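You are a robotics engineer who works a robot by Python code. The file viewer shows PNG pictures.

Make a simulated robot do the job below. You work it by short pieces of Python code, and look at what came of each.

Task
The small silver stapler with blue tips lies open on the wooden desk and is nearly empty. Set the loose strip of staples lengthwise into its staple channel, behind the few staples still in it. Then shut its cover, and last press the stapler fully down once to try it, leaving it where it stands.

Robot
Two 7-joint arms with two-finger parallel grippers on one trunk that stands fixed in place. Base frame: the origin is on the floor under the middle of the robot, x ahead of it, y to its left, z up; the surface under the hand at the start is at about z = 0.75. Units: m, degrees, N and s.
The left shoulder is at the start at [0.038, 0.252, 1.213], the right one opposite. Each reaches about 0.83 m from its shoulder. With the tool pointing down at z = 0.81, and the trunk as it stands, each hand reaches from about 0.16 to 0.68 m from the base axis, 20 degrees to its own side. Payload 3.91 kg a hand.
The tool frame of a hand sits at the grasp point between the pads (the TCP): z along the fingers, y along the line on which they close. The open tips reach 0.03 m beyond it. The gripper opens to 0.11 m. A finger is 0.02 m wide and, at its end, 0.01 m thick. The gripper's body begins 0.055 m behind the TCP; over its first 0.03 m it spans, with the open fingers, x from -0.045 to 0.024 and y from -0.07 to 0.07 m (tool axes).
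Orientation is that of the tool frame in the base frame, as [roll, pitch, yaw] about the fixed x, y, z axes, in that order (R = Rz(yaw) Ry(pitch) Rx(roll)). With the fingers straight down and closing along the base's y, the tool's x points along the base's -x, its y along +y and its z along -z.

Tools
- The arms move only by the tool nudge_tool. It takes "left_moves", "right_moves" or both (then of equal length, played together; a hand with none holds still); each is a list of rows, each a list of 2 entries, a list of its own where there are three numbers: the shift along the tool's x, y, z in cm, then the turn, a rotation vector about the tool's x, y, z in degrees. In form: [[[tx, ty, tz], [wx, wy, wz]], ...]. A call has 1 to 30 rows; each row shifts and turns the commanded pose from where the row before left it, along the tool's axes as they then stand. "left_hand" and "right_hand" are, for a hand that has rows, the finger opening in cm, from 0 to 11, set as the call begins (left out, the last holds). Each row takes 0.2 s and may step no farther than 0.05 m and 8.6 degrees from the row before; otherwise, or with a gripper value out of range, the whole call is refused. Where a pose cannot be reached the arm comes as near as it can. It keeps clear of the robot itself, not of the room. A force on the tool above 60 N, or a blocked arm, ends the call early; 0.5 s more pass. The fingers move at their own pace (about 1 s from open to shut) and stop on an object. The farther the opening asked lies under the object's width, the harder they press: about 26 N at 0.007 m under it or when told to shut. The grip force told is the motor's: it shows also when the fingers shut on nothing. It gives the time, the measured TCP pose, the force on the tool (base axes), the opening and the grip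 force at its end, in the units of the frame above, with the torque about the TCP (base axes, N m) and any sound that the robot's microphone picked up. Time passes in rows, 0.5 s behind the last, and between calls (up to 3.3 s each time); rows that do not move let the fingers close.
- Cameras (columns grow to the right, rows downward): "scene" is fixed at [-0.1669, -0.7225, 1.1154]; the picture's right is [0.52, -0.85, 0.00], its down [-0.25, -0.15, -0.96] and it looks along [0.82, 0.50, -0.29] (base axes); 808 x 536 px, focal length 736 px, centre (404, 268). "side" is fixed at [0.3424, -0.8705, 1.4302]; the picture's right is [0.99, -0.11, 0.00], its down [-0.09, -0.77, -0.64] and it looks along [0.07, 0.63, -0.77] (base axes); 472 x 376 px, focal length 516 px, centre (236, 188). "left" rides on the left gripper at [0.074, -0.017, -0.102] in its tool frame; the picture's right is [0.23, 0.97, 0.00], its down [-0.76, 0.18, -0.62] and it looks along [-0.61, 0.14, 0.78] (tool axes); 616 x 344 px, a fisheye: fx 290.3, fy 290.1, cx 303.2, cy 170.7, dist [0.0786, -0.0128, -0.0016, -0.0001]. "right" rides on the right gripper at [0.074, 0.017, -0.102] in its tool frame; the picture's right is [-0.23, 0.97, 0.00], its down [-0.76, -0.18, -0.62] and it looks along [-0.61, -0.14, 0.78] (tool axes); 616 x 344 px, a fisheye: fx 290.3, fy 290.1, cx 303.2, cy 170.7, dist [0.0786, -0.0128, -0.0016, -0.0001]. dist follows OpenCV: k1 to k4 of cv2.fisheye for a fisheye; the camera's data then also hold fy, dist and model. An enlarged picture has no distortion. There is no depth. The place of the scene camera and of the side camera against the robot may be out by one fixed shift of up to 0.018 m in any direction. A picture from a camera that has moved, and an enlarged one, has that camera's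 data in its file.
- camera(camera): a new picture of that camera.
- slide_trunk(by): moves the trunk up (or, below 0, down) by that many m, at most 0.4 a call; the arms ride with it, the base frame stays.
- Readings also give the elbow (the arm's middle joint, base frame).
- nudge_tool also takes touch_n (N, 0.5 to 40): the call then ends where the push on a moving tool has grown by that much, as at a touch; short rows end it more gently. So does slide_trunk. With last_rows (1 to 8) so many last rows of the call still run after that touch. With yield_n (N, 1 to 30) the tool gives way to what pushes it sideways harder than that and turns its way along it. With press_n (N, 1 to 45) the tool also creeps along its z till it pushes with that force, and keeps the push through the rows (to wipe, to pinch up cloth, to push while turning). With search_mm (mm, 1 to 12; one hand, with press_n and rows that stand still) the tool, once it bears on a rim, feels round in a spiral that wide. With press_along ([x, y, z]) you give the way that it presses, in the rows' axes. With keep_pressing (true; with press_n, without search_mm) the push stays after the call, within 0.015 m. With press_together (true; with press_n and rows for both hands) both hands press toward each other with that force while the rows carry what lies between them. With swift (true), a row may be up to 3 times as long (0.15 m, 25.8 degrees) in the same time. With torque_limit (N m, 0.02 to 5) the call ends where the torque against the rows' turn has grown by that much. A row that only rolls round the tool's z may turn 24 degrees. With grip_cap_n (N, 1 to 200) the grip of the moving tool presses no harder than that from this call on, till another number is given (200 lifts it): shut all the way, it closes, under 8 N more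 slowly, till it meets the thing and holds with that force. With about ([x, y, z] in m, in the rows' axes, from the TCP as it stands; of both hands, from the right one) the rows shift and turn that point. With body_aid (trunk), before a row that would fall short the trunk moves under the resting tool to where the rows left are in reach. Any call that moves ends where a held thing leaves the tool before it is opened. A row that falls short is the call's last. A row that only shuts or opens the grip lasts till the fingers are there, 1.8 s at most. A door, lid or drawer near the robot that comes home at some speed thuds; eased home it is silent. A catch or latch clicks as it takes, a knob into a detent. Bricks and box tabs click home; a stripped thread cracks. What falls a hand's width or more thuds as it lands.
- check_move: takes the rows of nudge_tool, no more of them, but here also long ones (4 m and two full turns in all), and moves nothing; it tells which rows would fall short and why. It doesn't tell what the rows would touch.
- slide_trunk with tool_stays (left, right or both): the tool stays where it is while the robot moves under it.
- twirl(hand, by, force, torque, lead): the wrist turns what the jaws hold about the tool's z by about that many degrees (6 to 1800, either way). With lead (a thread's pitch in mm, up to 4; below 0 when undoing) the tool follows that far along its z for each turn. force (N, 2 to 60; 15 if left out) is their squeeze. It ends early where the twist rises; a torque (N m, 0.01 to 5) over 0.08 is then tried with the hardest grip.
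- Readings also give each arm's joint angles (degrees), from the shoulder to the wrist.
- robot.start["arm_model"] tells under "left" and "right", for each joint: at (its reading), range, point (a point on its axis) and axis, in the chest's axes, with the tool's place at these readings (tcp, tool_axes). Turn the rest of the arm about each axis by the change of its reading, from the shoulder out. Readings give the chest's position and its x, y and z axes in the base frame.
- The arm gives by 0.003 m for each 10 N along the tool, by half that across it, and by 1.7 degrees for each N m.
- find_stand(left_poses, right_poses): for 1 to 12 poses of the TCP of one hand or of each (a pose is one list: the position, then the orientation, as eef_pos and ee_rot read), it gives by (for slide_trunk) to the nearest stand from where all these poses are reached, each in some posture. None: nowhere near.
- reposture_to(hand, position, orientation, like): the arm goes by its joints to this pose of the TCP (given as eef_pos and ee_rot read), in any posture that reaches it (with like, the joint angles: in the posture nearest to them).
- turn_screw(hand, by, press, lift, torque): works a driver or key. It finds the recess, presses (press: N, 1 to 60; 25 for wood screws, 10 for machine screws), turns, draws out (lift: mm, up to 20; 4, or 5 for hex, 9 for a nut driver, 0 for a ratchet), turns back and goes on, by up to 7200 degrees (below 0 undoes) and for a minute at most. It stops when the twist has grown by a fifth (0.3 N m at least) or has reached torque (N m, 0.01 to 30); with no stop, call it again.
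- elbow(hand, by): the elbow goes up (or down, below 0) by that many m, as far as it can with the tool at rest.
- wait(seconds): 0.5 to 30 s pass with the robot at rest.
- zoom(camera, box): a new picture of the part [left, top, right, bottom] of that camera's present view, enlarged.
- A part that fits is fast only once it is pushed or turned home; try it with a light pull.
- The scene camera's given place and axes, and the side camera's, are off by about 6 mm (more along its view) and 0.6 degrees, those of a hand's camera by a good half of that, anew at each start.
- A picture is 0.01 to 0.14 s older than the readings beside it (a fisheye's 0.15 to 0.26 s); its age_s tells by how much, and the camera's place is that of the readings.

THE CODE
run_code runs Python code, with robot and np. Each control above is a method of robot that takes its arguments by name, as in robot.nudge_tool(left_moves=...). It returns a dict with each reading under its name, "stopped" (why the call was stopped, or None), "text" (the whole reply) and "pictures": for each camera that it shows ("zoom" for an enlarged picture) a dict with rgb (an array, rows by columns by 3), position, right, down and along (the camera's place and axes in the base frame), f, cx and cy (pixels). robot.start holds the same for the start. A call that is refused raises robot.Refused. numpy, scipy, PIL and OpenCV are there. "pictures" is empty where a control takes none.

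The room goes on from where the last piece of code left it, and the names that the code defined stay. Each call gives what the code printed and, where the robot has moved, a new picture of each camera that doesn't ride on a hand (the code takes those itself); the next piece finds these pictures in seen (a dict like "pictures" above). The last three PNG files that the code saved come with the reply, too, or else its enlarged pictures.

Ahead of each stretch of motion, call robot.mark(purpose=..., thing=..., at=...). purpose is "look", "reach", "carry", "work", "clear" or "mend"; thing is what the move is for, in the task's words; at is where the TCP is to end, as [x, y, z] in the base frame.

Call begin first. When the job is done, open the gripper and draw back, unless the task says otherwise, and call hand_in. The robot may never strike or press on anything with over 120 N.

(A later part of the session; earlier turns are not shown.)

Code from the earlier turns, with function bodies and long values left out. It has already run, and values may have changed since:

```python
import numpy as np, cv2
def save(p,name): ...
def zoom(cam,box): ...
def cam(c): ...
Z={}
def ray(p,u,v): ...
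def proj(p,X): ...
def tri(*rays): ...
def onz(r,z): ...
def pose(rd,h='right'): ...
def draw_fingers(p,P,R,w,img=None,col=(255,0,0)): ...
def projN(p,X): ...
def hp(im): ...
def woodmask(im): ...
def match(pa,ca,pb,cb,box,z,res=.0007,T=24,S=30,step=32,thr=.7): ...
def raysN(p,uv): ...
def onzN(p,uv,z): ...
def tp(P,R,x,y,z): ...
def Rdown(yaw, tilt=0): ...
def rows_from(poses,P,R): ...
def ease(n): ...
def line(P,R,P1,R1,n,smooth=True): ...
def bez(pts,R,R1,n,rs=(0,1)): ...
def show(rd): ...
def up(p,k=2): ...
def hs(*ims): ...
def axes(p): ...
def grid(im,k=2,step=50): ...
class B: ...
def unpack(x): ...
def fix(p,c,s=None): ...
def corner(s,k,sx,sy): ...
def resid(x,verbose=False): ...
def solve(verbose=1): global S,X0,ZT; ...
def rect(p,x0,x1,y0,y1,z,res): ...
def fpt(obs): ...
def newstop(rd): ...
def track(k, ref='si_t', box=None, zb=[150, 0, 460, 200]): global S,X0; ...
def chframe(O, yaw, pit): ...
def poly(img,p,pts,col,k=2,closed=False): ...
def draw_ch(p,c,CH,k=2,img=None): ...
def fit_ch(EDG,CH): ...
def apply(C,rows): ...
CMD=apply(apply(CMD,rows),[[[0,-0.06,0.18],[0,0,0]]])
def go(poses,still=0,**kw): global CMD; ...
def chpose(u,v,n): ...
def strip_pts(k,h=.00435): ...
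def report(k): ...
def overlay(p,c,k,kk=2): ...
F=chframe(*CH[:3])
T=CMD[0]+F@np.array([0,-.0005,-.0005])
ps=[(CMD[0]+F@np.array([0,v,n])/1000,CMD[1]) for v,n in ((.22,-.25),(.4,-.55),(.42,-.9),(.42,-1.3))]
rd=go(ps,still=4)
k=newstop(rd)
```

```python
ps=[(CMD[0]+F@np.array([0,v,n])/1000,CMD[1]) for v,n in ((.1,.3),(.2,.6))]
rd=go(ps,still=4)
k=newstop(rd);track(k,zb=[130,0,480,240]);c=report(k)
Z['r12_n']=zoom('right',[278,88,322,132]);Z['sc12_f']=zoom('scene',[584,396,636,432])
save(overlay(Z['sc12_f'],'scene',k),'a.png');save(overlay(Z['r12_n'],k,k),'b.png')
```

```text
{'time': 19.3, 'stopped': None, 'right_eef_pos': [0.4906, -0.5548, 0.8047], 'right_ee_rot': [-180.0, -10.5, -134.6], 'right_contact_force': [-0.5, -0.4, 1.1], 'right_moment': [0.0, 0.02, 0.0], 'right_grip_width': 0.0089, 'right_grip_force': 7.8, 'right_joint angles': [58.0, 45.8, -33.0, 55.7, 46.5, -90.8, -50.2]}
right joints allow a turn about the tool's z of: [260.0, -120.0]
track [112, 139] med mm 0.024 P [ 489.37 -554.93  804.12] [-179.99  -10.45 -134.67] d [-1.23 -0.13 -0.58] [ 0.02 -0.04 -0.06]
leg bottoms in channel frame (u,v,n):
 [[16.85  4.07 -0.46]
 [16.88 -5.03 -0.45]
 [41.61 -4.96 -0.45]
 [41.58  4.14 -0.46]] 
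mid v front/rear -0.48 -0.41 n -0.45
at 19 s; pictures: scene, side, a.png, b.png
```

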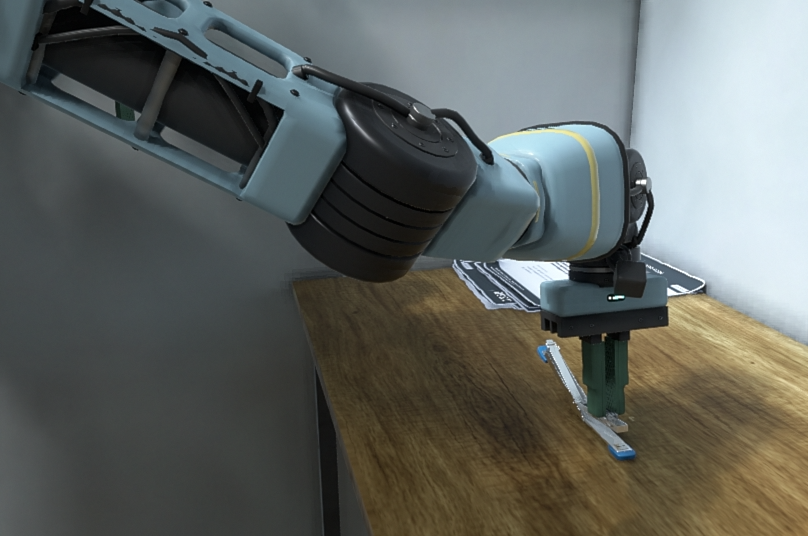

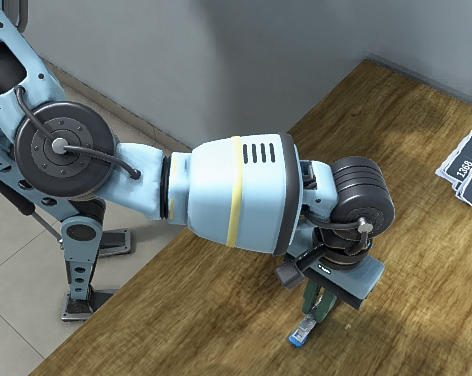

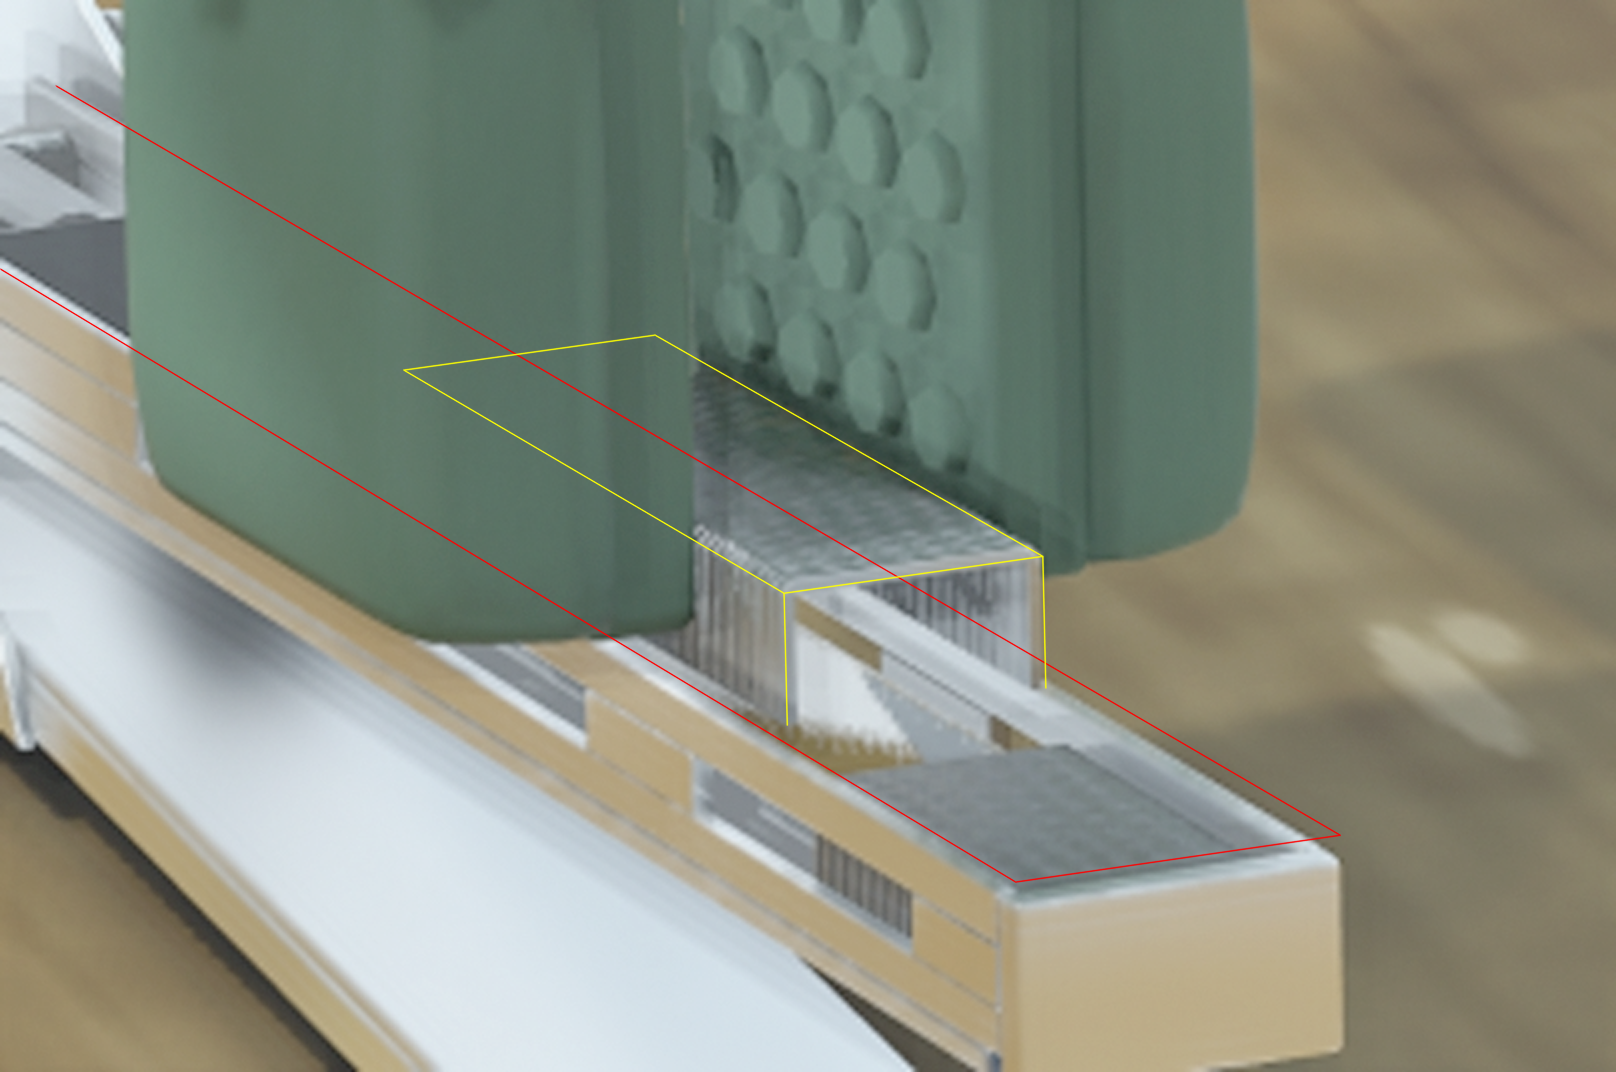

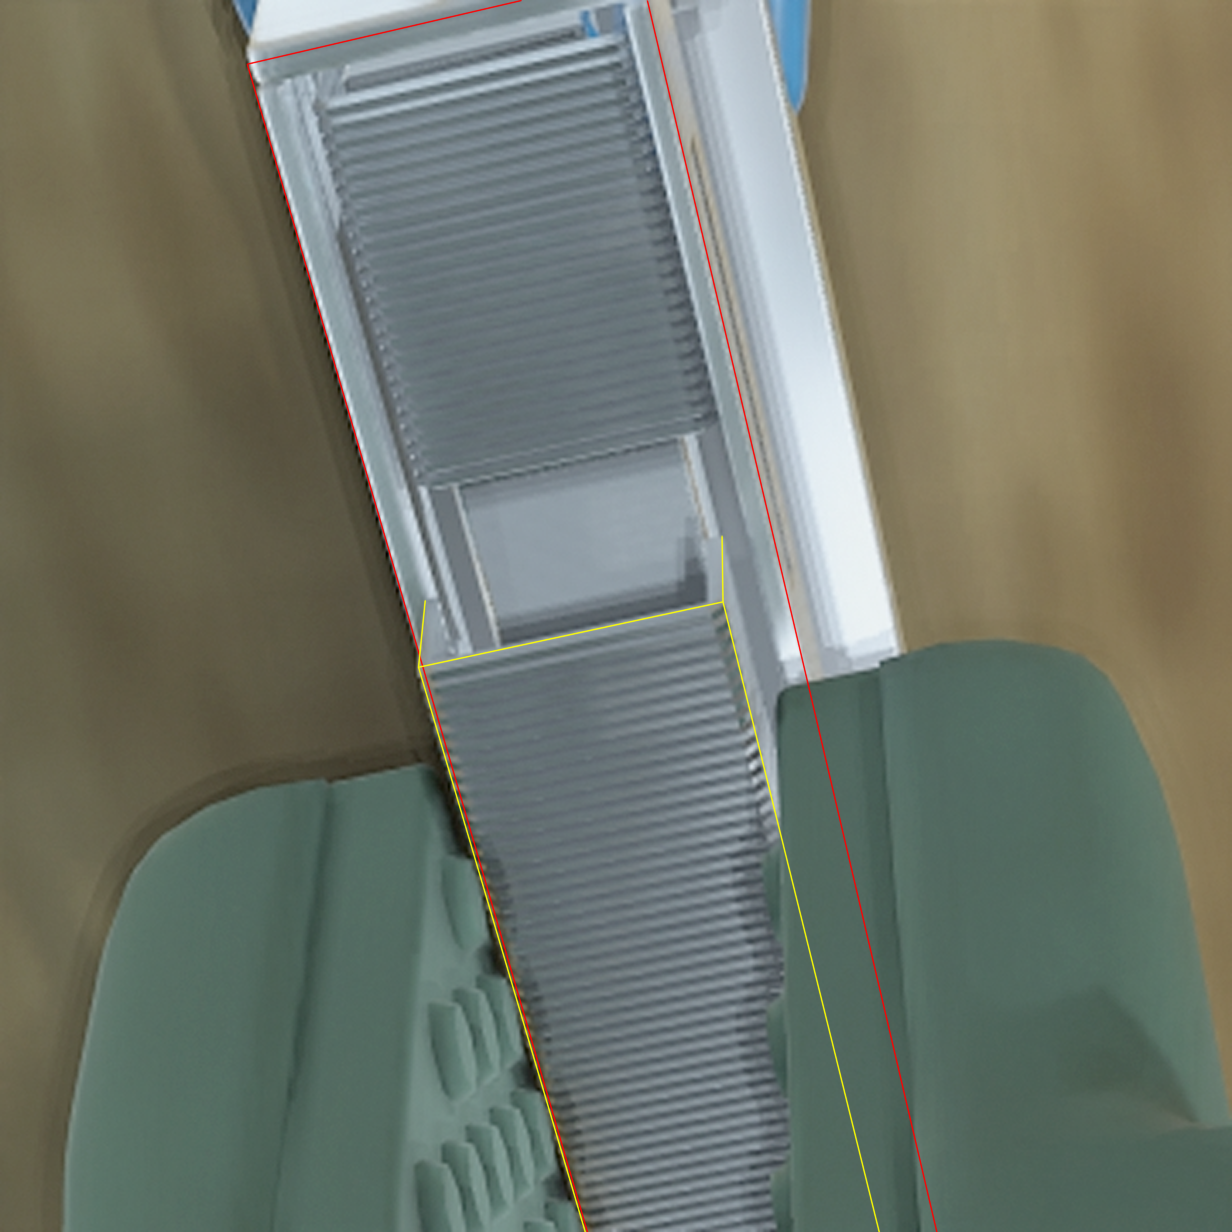

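```python
ps=[(CMD[0]+F@np.array([0,v,n])/1000,CMD[1]) for v,n in ((.2,0),(.4,0),(.6,0))]
rd=go(ps,still=4)
k=newstop(rd);track(k,zb=[130,0,480,240]);c=report(k)
Z['r13_n']=zoom('right',[278,88,322,132]);Z['sc13_f']=zoom('scene',[584,396,636,432])
save(overlay(Z['sc13_f'],'scene',k),'a.png');save(overlay(Z['r13_n'],k,k),'b.png')
```

```text
{'time': 20.8, 'stopped': None, 'right_eef_pos': [0.4906, -0.5559, 0.8046], 'right_ee_rot': [-180.0, -10.5, -134.6], 'right_contact_force': [0.0, 0.6, -0.7], 'right_moment': [-0.01, 0.01, -0.06], 'right_grip_width': 0.0089, 'right_grip_force': 7.8, 'right_joint angles': [57.8, 45.9, -33.0, 56.1, 46.6, -90.9, -50.0]}
right joints allow a turn about the tool's z of: [260.0, -120.0]
track [113, 140] med mm 0.024 P [ 488.91 -554.12  804.2 ] [ 179.98  -10.47 -134.67] d [-1.69  1.78 -0.4 ] [ 0.03 -0.01 -0.07]
leg bottoms in channel frame (u,v,n):
 [[17.08  4.99 -0.32]
 [17.1  -4.11 -0.31]
 [41.83 -4.05 -0.32]
 [41.81  5.05 -0.33]] 
mid v front/rear 0.44 0.5 n -0.32
at 21 s; pictures: scene, side, a.png, b.png
```

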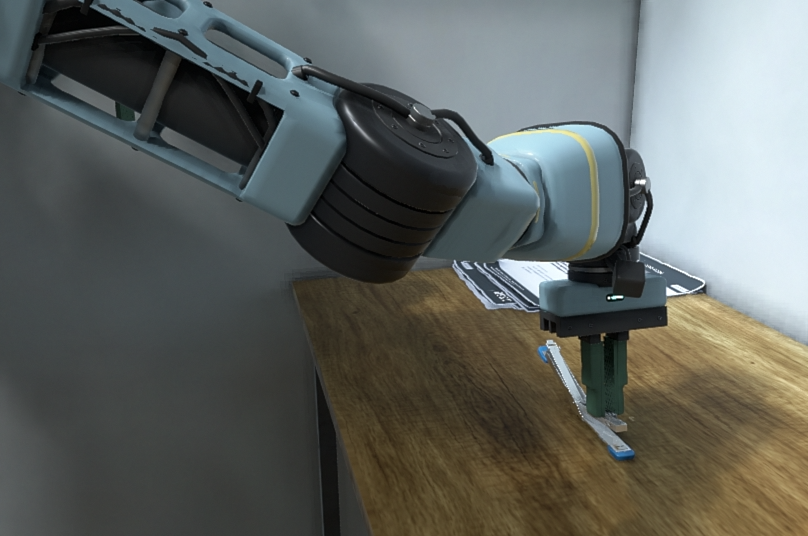

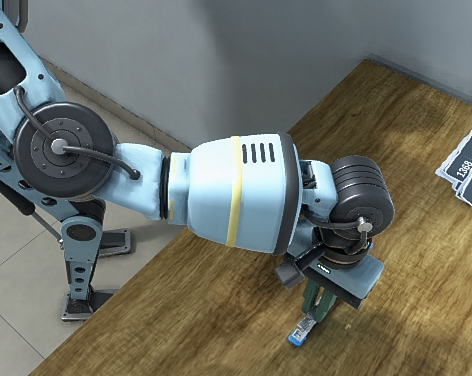

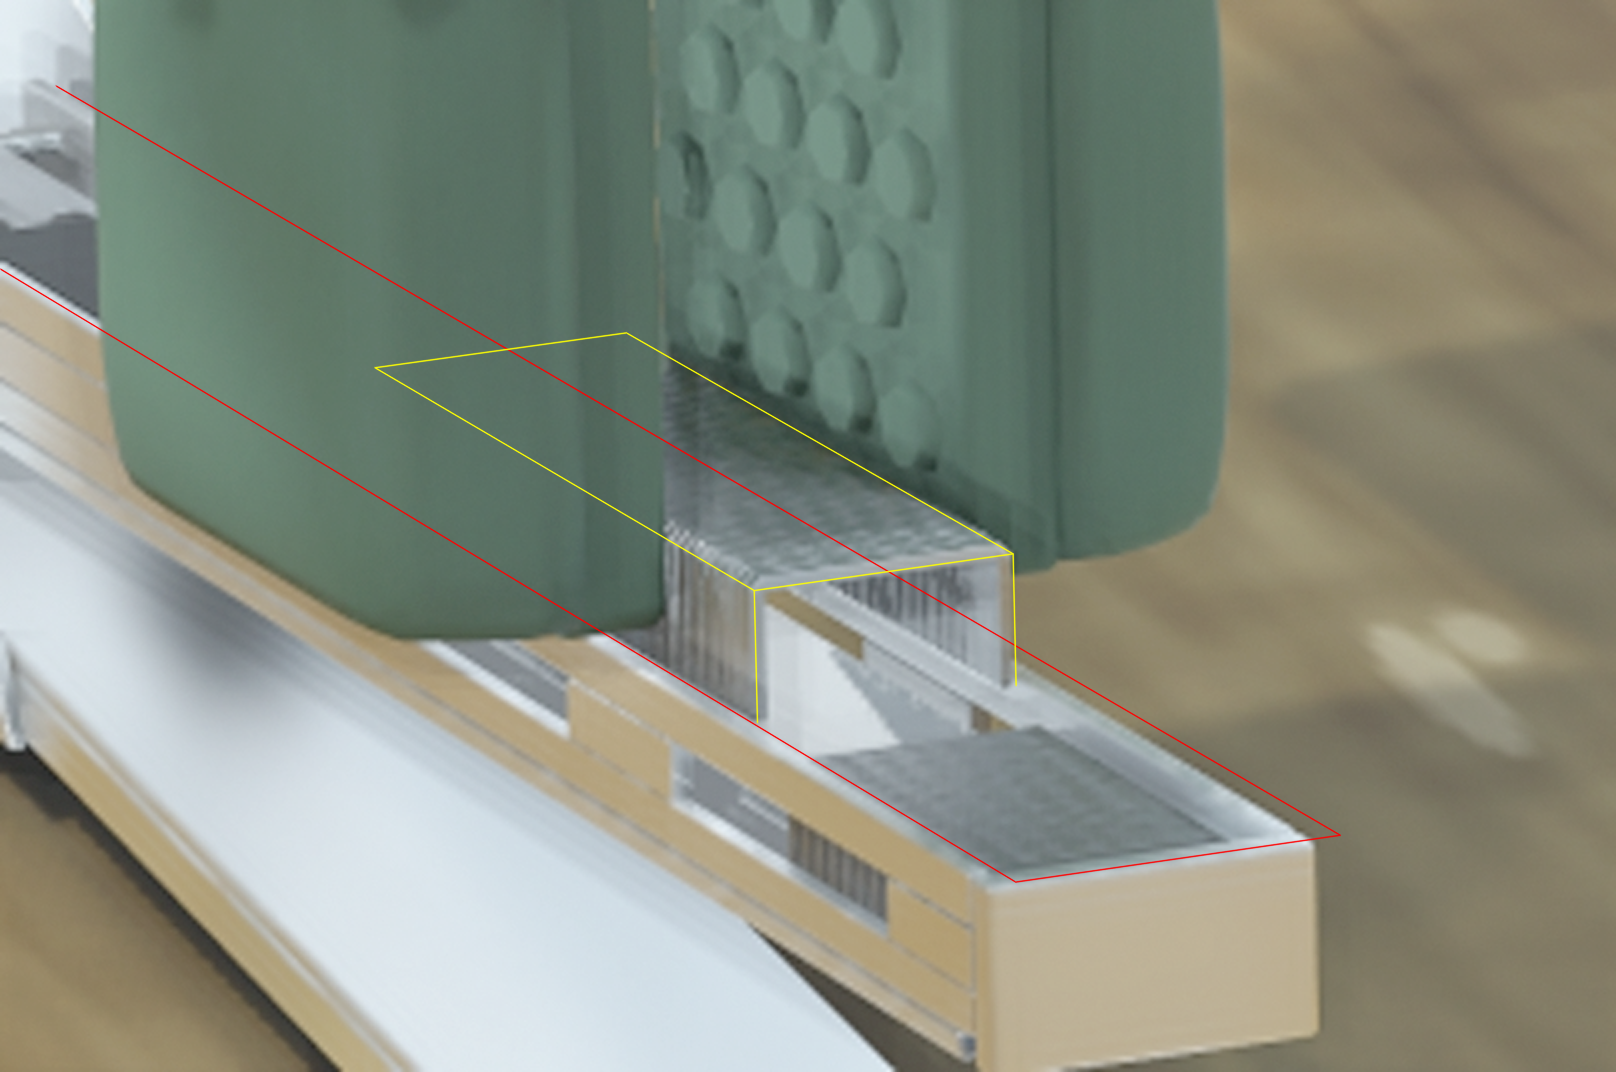

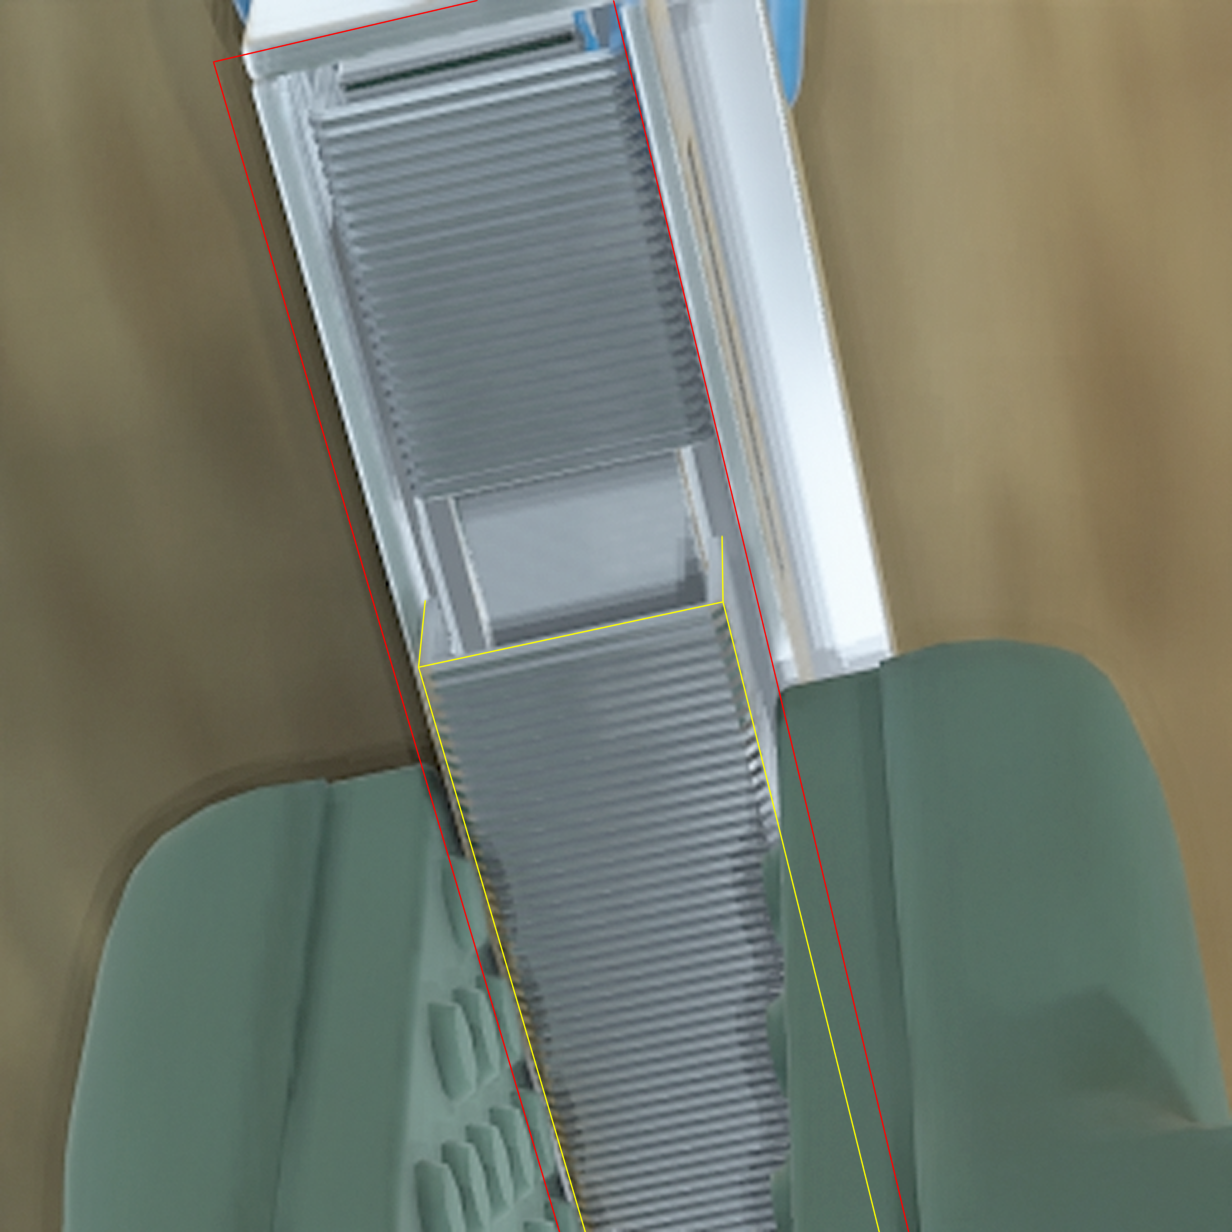

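```python
Z['sc13_base']=zoom('scene',[592,428,652,468]);Z['sc13_tip']=zoom('scene',[522,332,582,372]);Z['si13']=zoom('side',[284,284,350,336])
def diffim(a,b):
    ga=cv2.cvtColor(a['rgb'],cv2.COLOR_RGB2GRAY);gb=cv2.cvtColor(b['rgb'],cv2.COLOR_RGB2GRAY)
    return np.dstack([ga,gb,gb])
save(hs(diffim(Z['sc_base'],Z['sc13_base']),diffim(Z['sc_tip'],Z['sc13_tip'])),'a.png')
save(grid(Z['sc13_f']['rgb'][220:440,280:600],5),'b.png');save(hs(up(Z['r13_n']['rgb'][200:400,170:420],3),up(Z['r12_n']['rgb'][200:400,170:420],3)),'c.png')
```

```text
at 21 s; pictures: a.png, b.png, c.png
```

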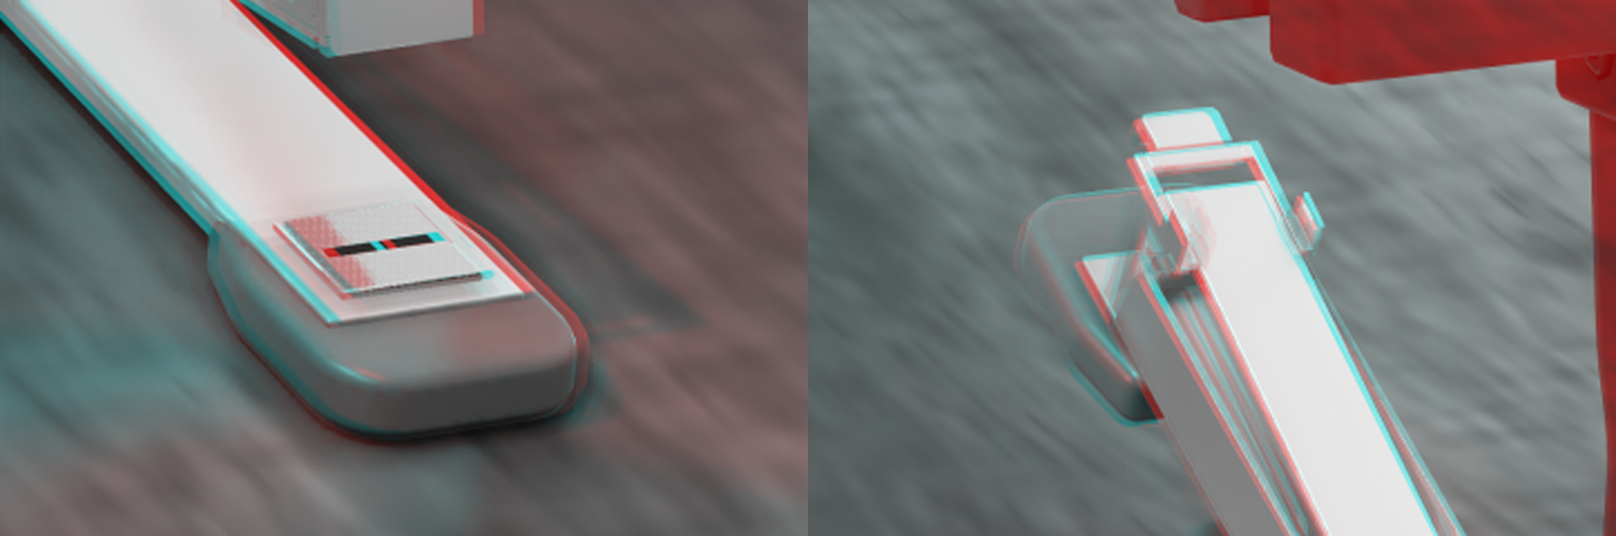

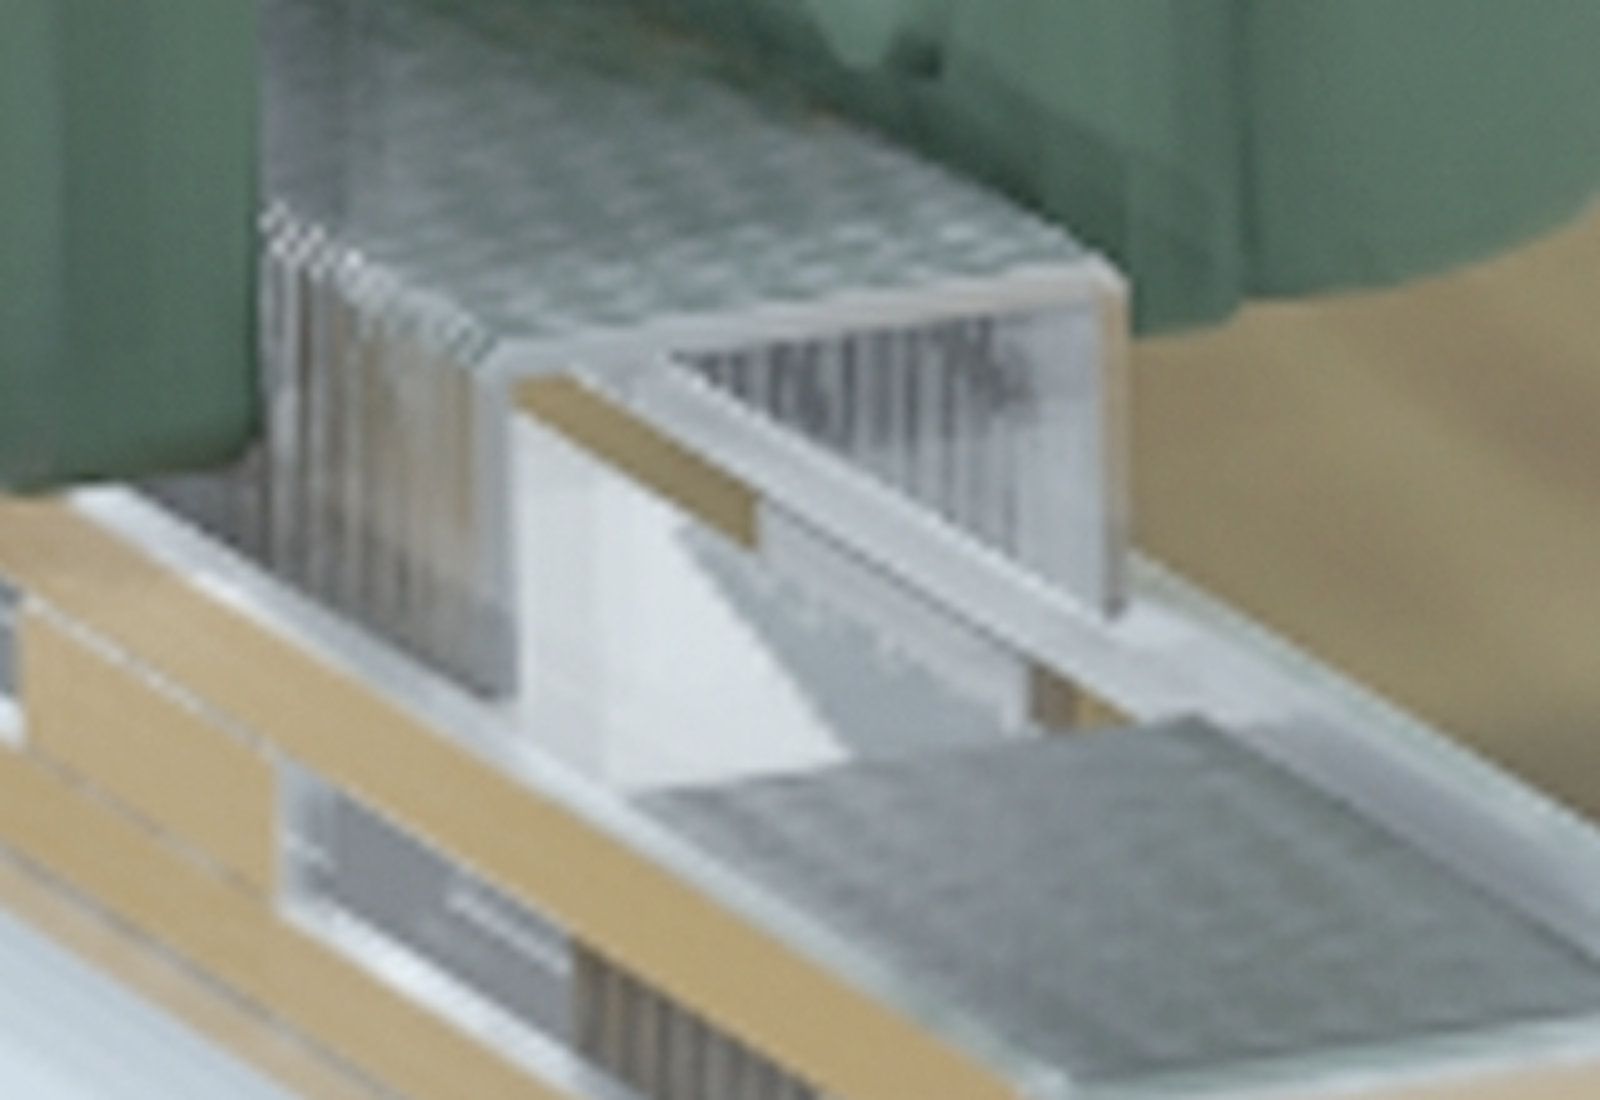

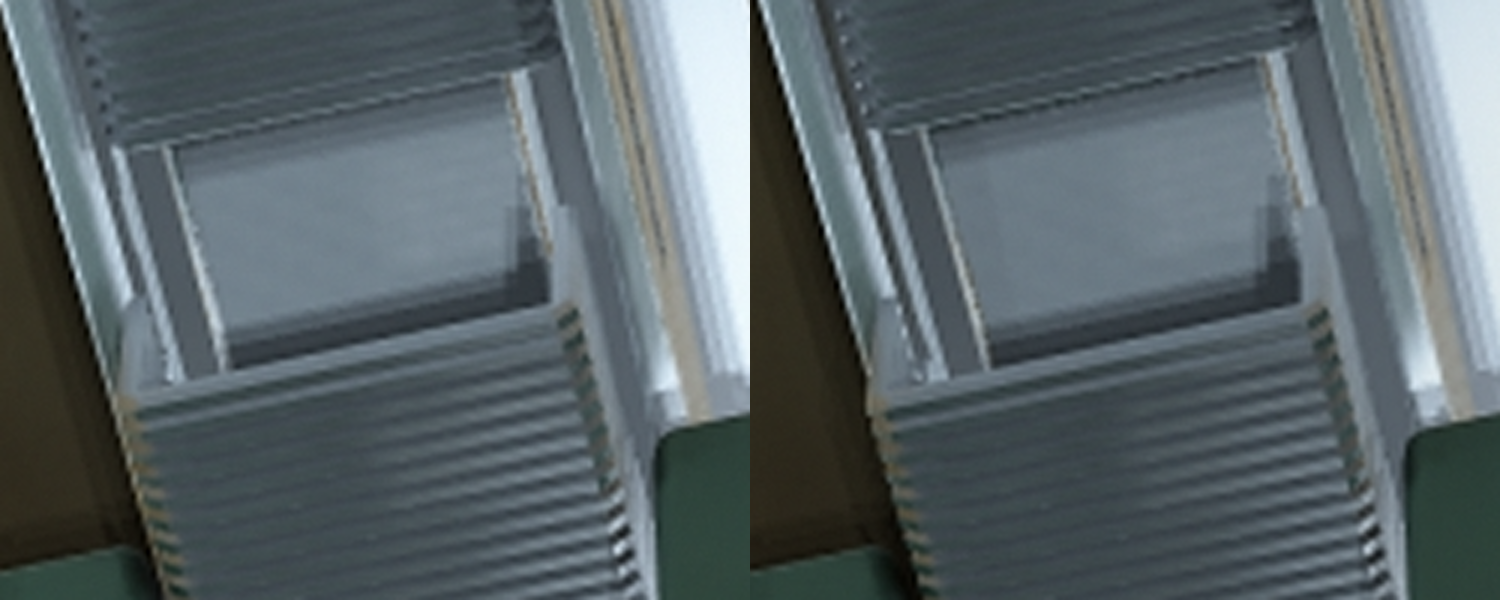

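```python
ps=[(CMD[0]+F@np.array([0,v,n])/1000,CMD[1]) for v,n in ((.05,-.3),(.12,-.8),(.15,-1.2))]
rd=go(ps,still=3)
k=newstop(rd);track(k,zb=[130,0,480,240]);c=report(k)
Z['r14_n']=zoom('right',[278,88,322,132]);Z['sc14_f']=zoom('scene',[584,396,636,432])
save(overlay(Z['sc14_f'],'scene',k),'a.png');save(overlay(Z['r14_n'],k,k),'b.png')
```

```text
{'time': 22.1, 'stopped': None, 'right_eef_pos': [0.4893, -0.5562, 0.8035], 'right_ee_rot': [-180.0, -10.5, -134.6], 'right_contact_force': [-0.9, 0.3, -0.5], 'right_moment': [-0.02, 0.0, 0.03], 'right_grip_width': 0.0089, 'right_grip_force': 7.8, 'right_joint angles': [57.6, 46.0, -32.9, 56.1, 46.6, -90.8, -50.0]}
right joints allow a turn about the tool's z of: [260.0, -120.0]
track [112, 139] med mm 0.025 P [ 488.03 -554.62  803.2 ] [ 179.98  -10.47 -134.66] d [-1.27  1.58 -0.3 ] [ 0.03 -0.01 -0.07]
leg bottoms in channel frame (u,v,n):
 [[16.3   5.25 -1.48]
 [16.32 -3.85 -1.48]
 [41.05 -3.78 -1.49]
 [41.03  5.32 -1.49]] 
mid v front/rear 0.7 0.77 n -1.49
at 22 s; pictures: scene, side, a.png, b.png
```

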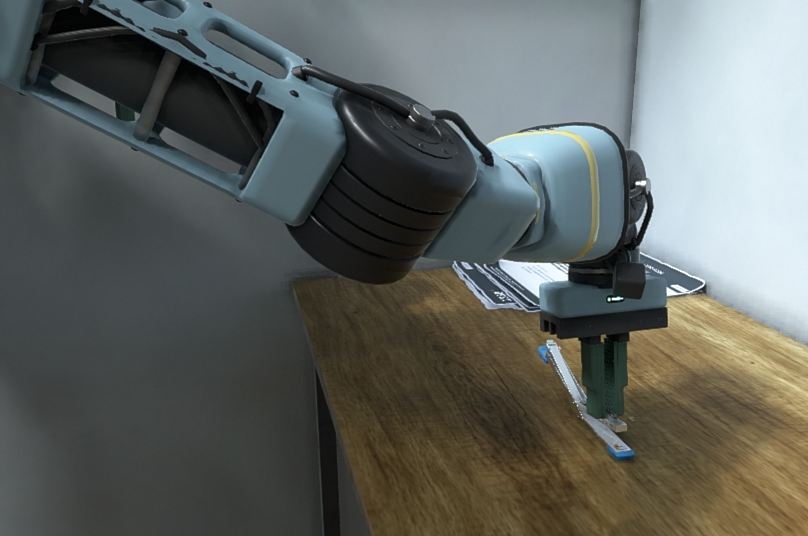

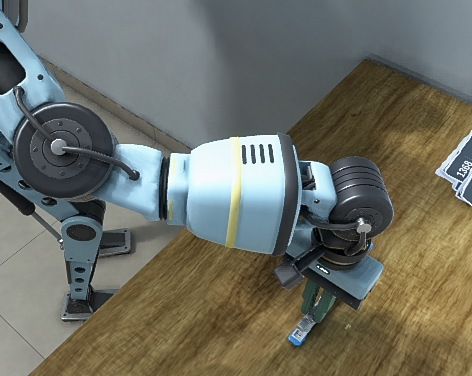

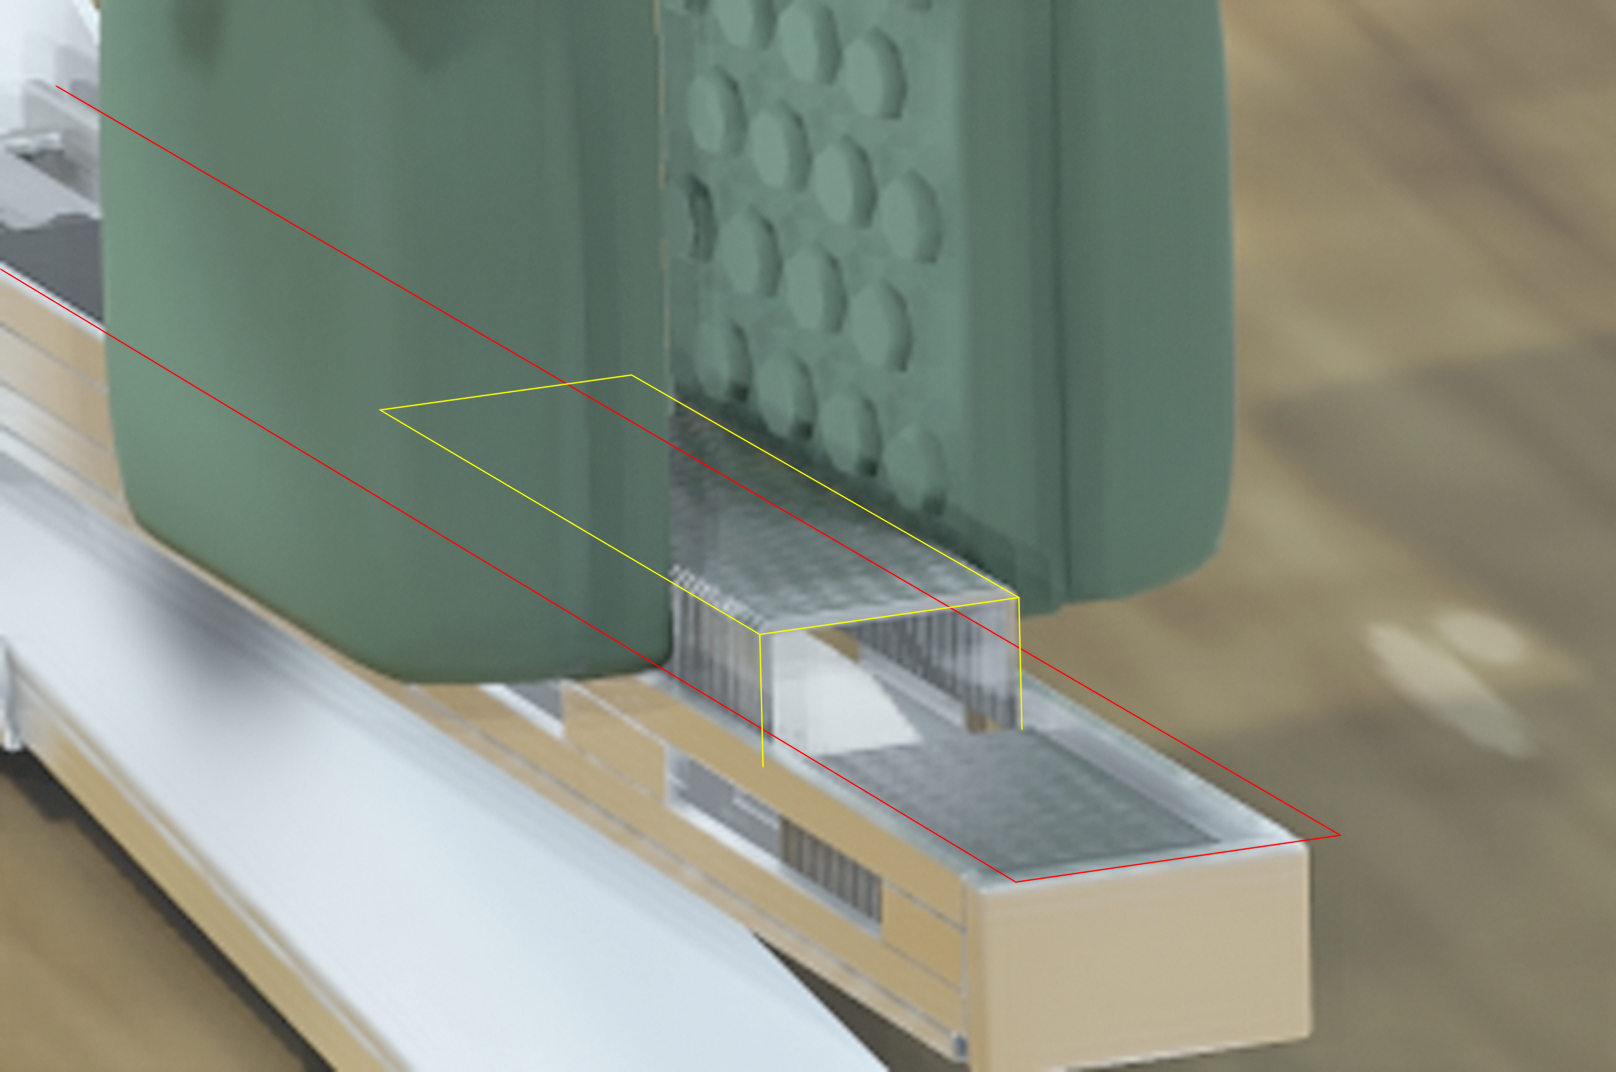

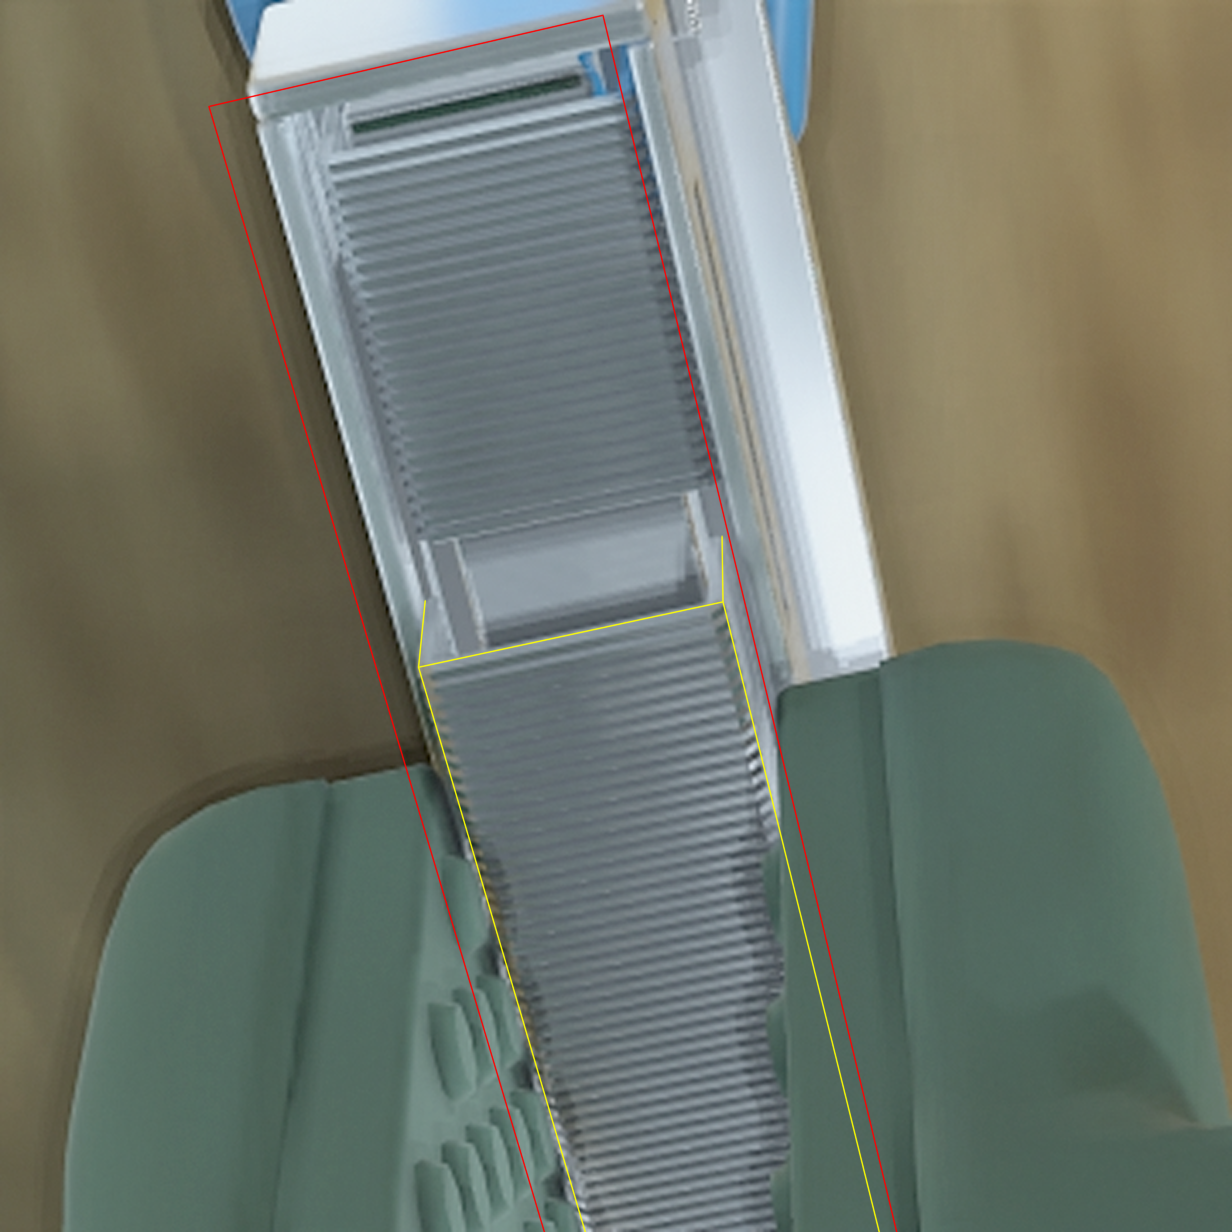

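```python
robot.mark(purpose='clear',thing='loose strip of staples',at=[float(v) for v in S.T[k][0]])
rd=robot.nudge_tool(right_moves=[[[0,0,0],[0,0,0]]],right_hand=1.7);show(rd)
k=newstop(rd);track(k,zb=[130,0,480,240])
Z['r15_n']=zoom('right',[255,75,355,175]);Z['sc15_f']=zoom('scene',[584,396,636,432]);Z['si15']=zoom('side',[284,284,350,336])
save(grid(Z['sc15_f']),'a.png');save(grid(Z['r15_n']),'b.png');save(grid(Z['si15']),'c.png')
```

```text
{'time': 22.7, 'stopped': None, 'right_eef_pos': [0.4894, -0.5563, 0.8035], 'right_ee_rot': [-180.0, -10.5, -134.6], 'right_contact_force': [-0.1, 0.3, -1.0], 'right_moment': [-0.02, 0.0, 0.0], 'right_grip_width': 0.0171, 'right_grip_force': 0.0, 'right_joint angles': [57.6, 46.0, -32.9, 56.1, 46.6, -90.8, -50.0]}
right joints allow a turn about the tool's z of: [260.0, -120.0]
track [107, 134] med mm 0.026 P [ 488.07 -554.67  803.27] [ 179.99  -10.48 -134.67] d [-1.33  1.63 -0.23] [ 0.02 -0.01 -0.07]
at 23 s; pictures: scene, side, a.png, b.png, c.png
```

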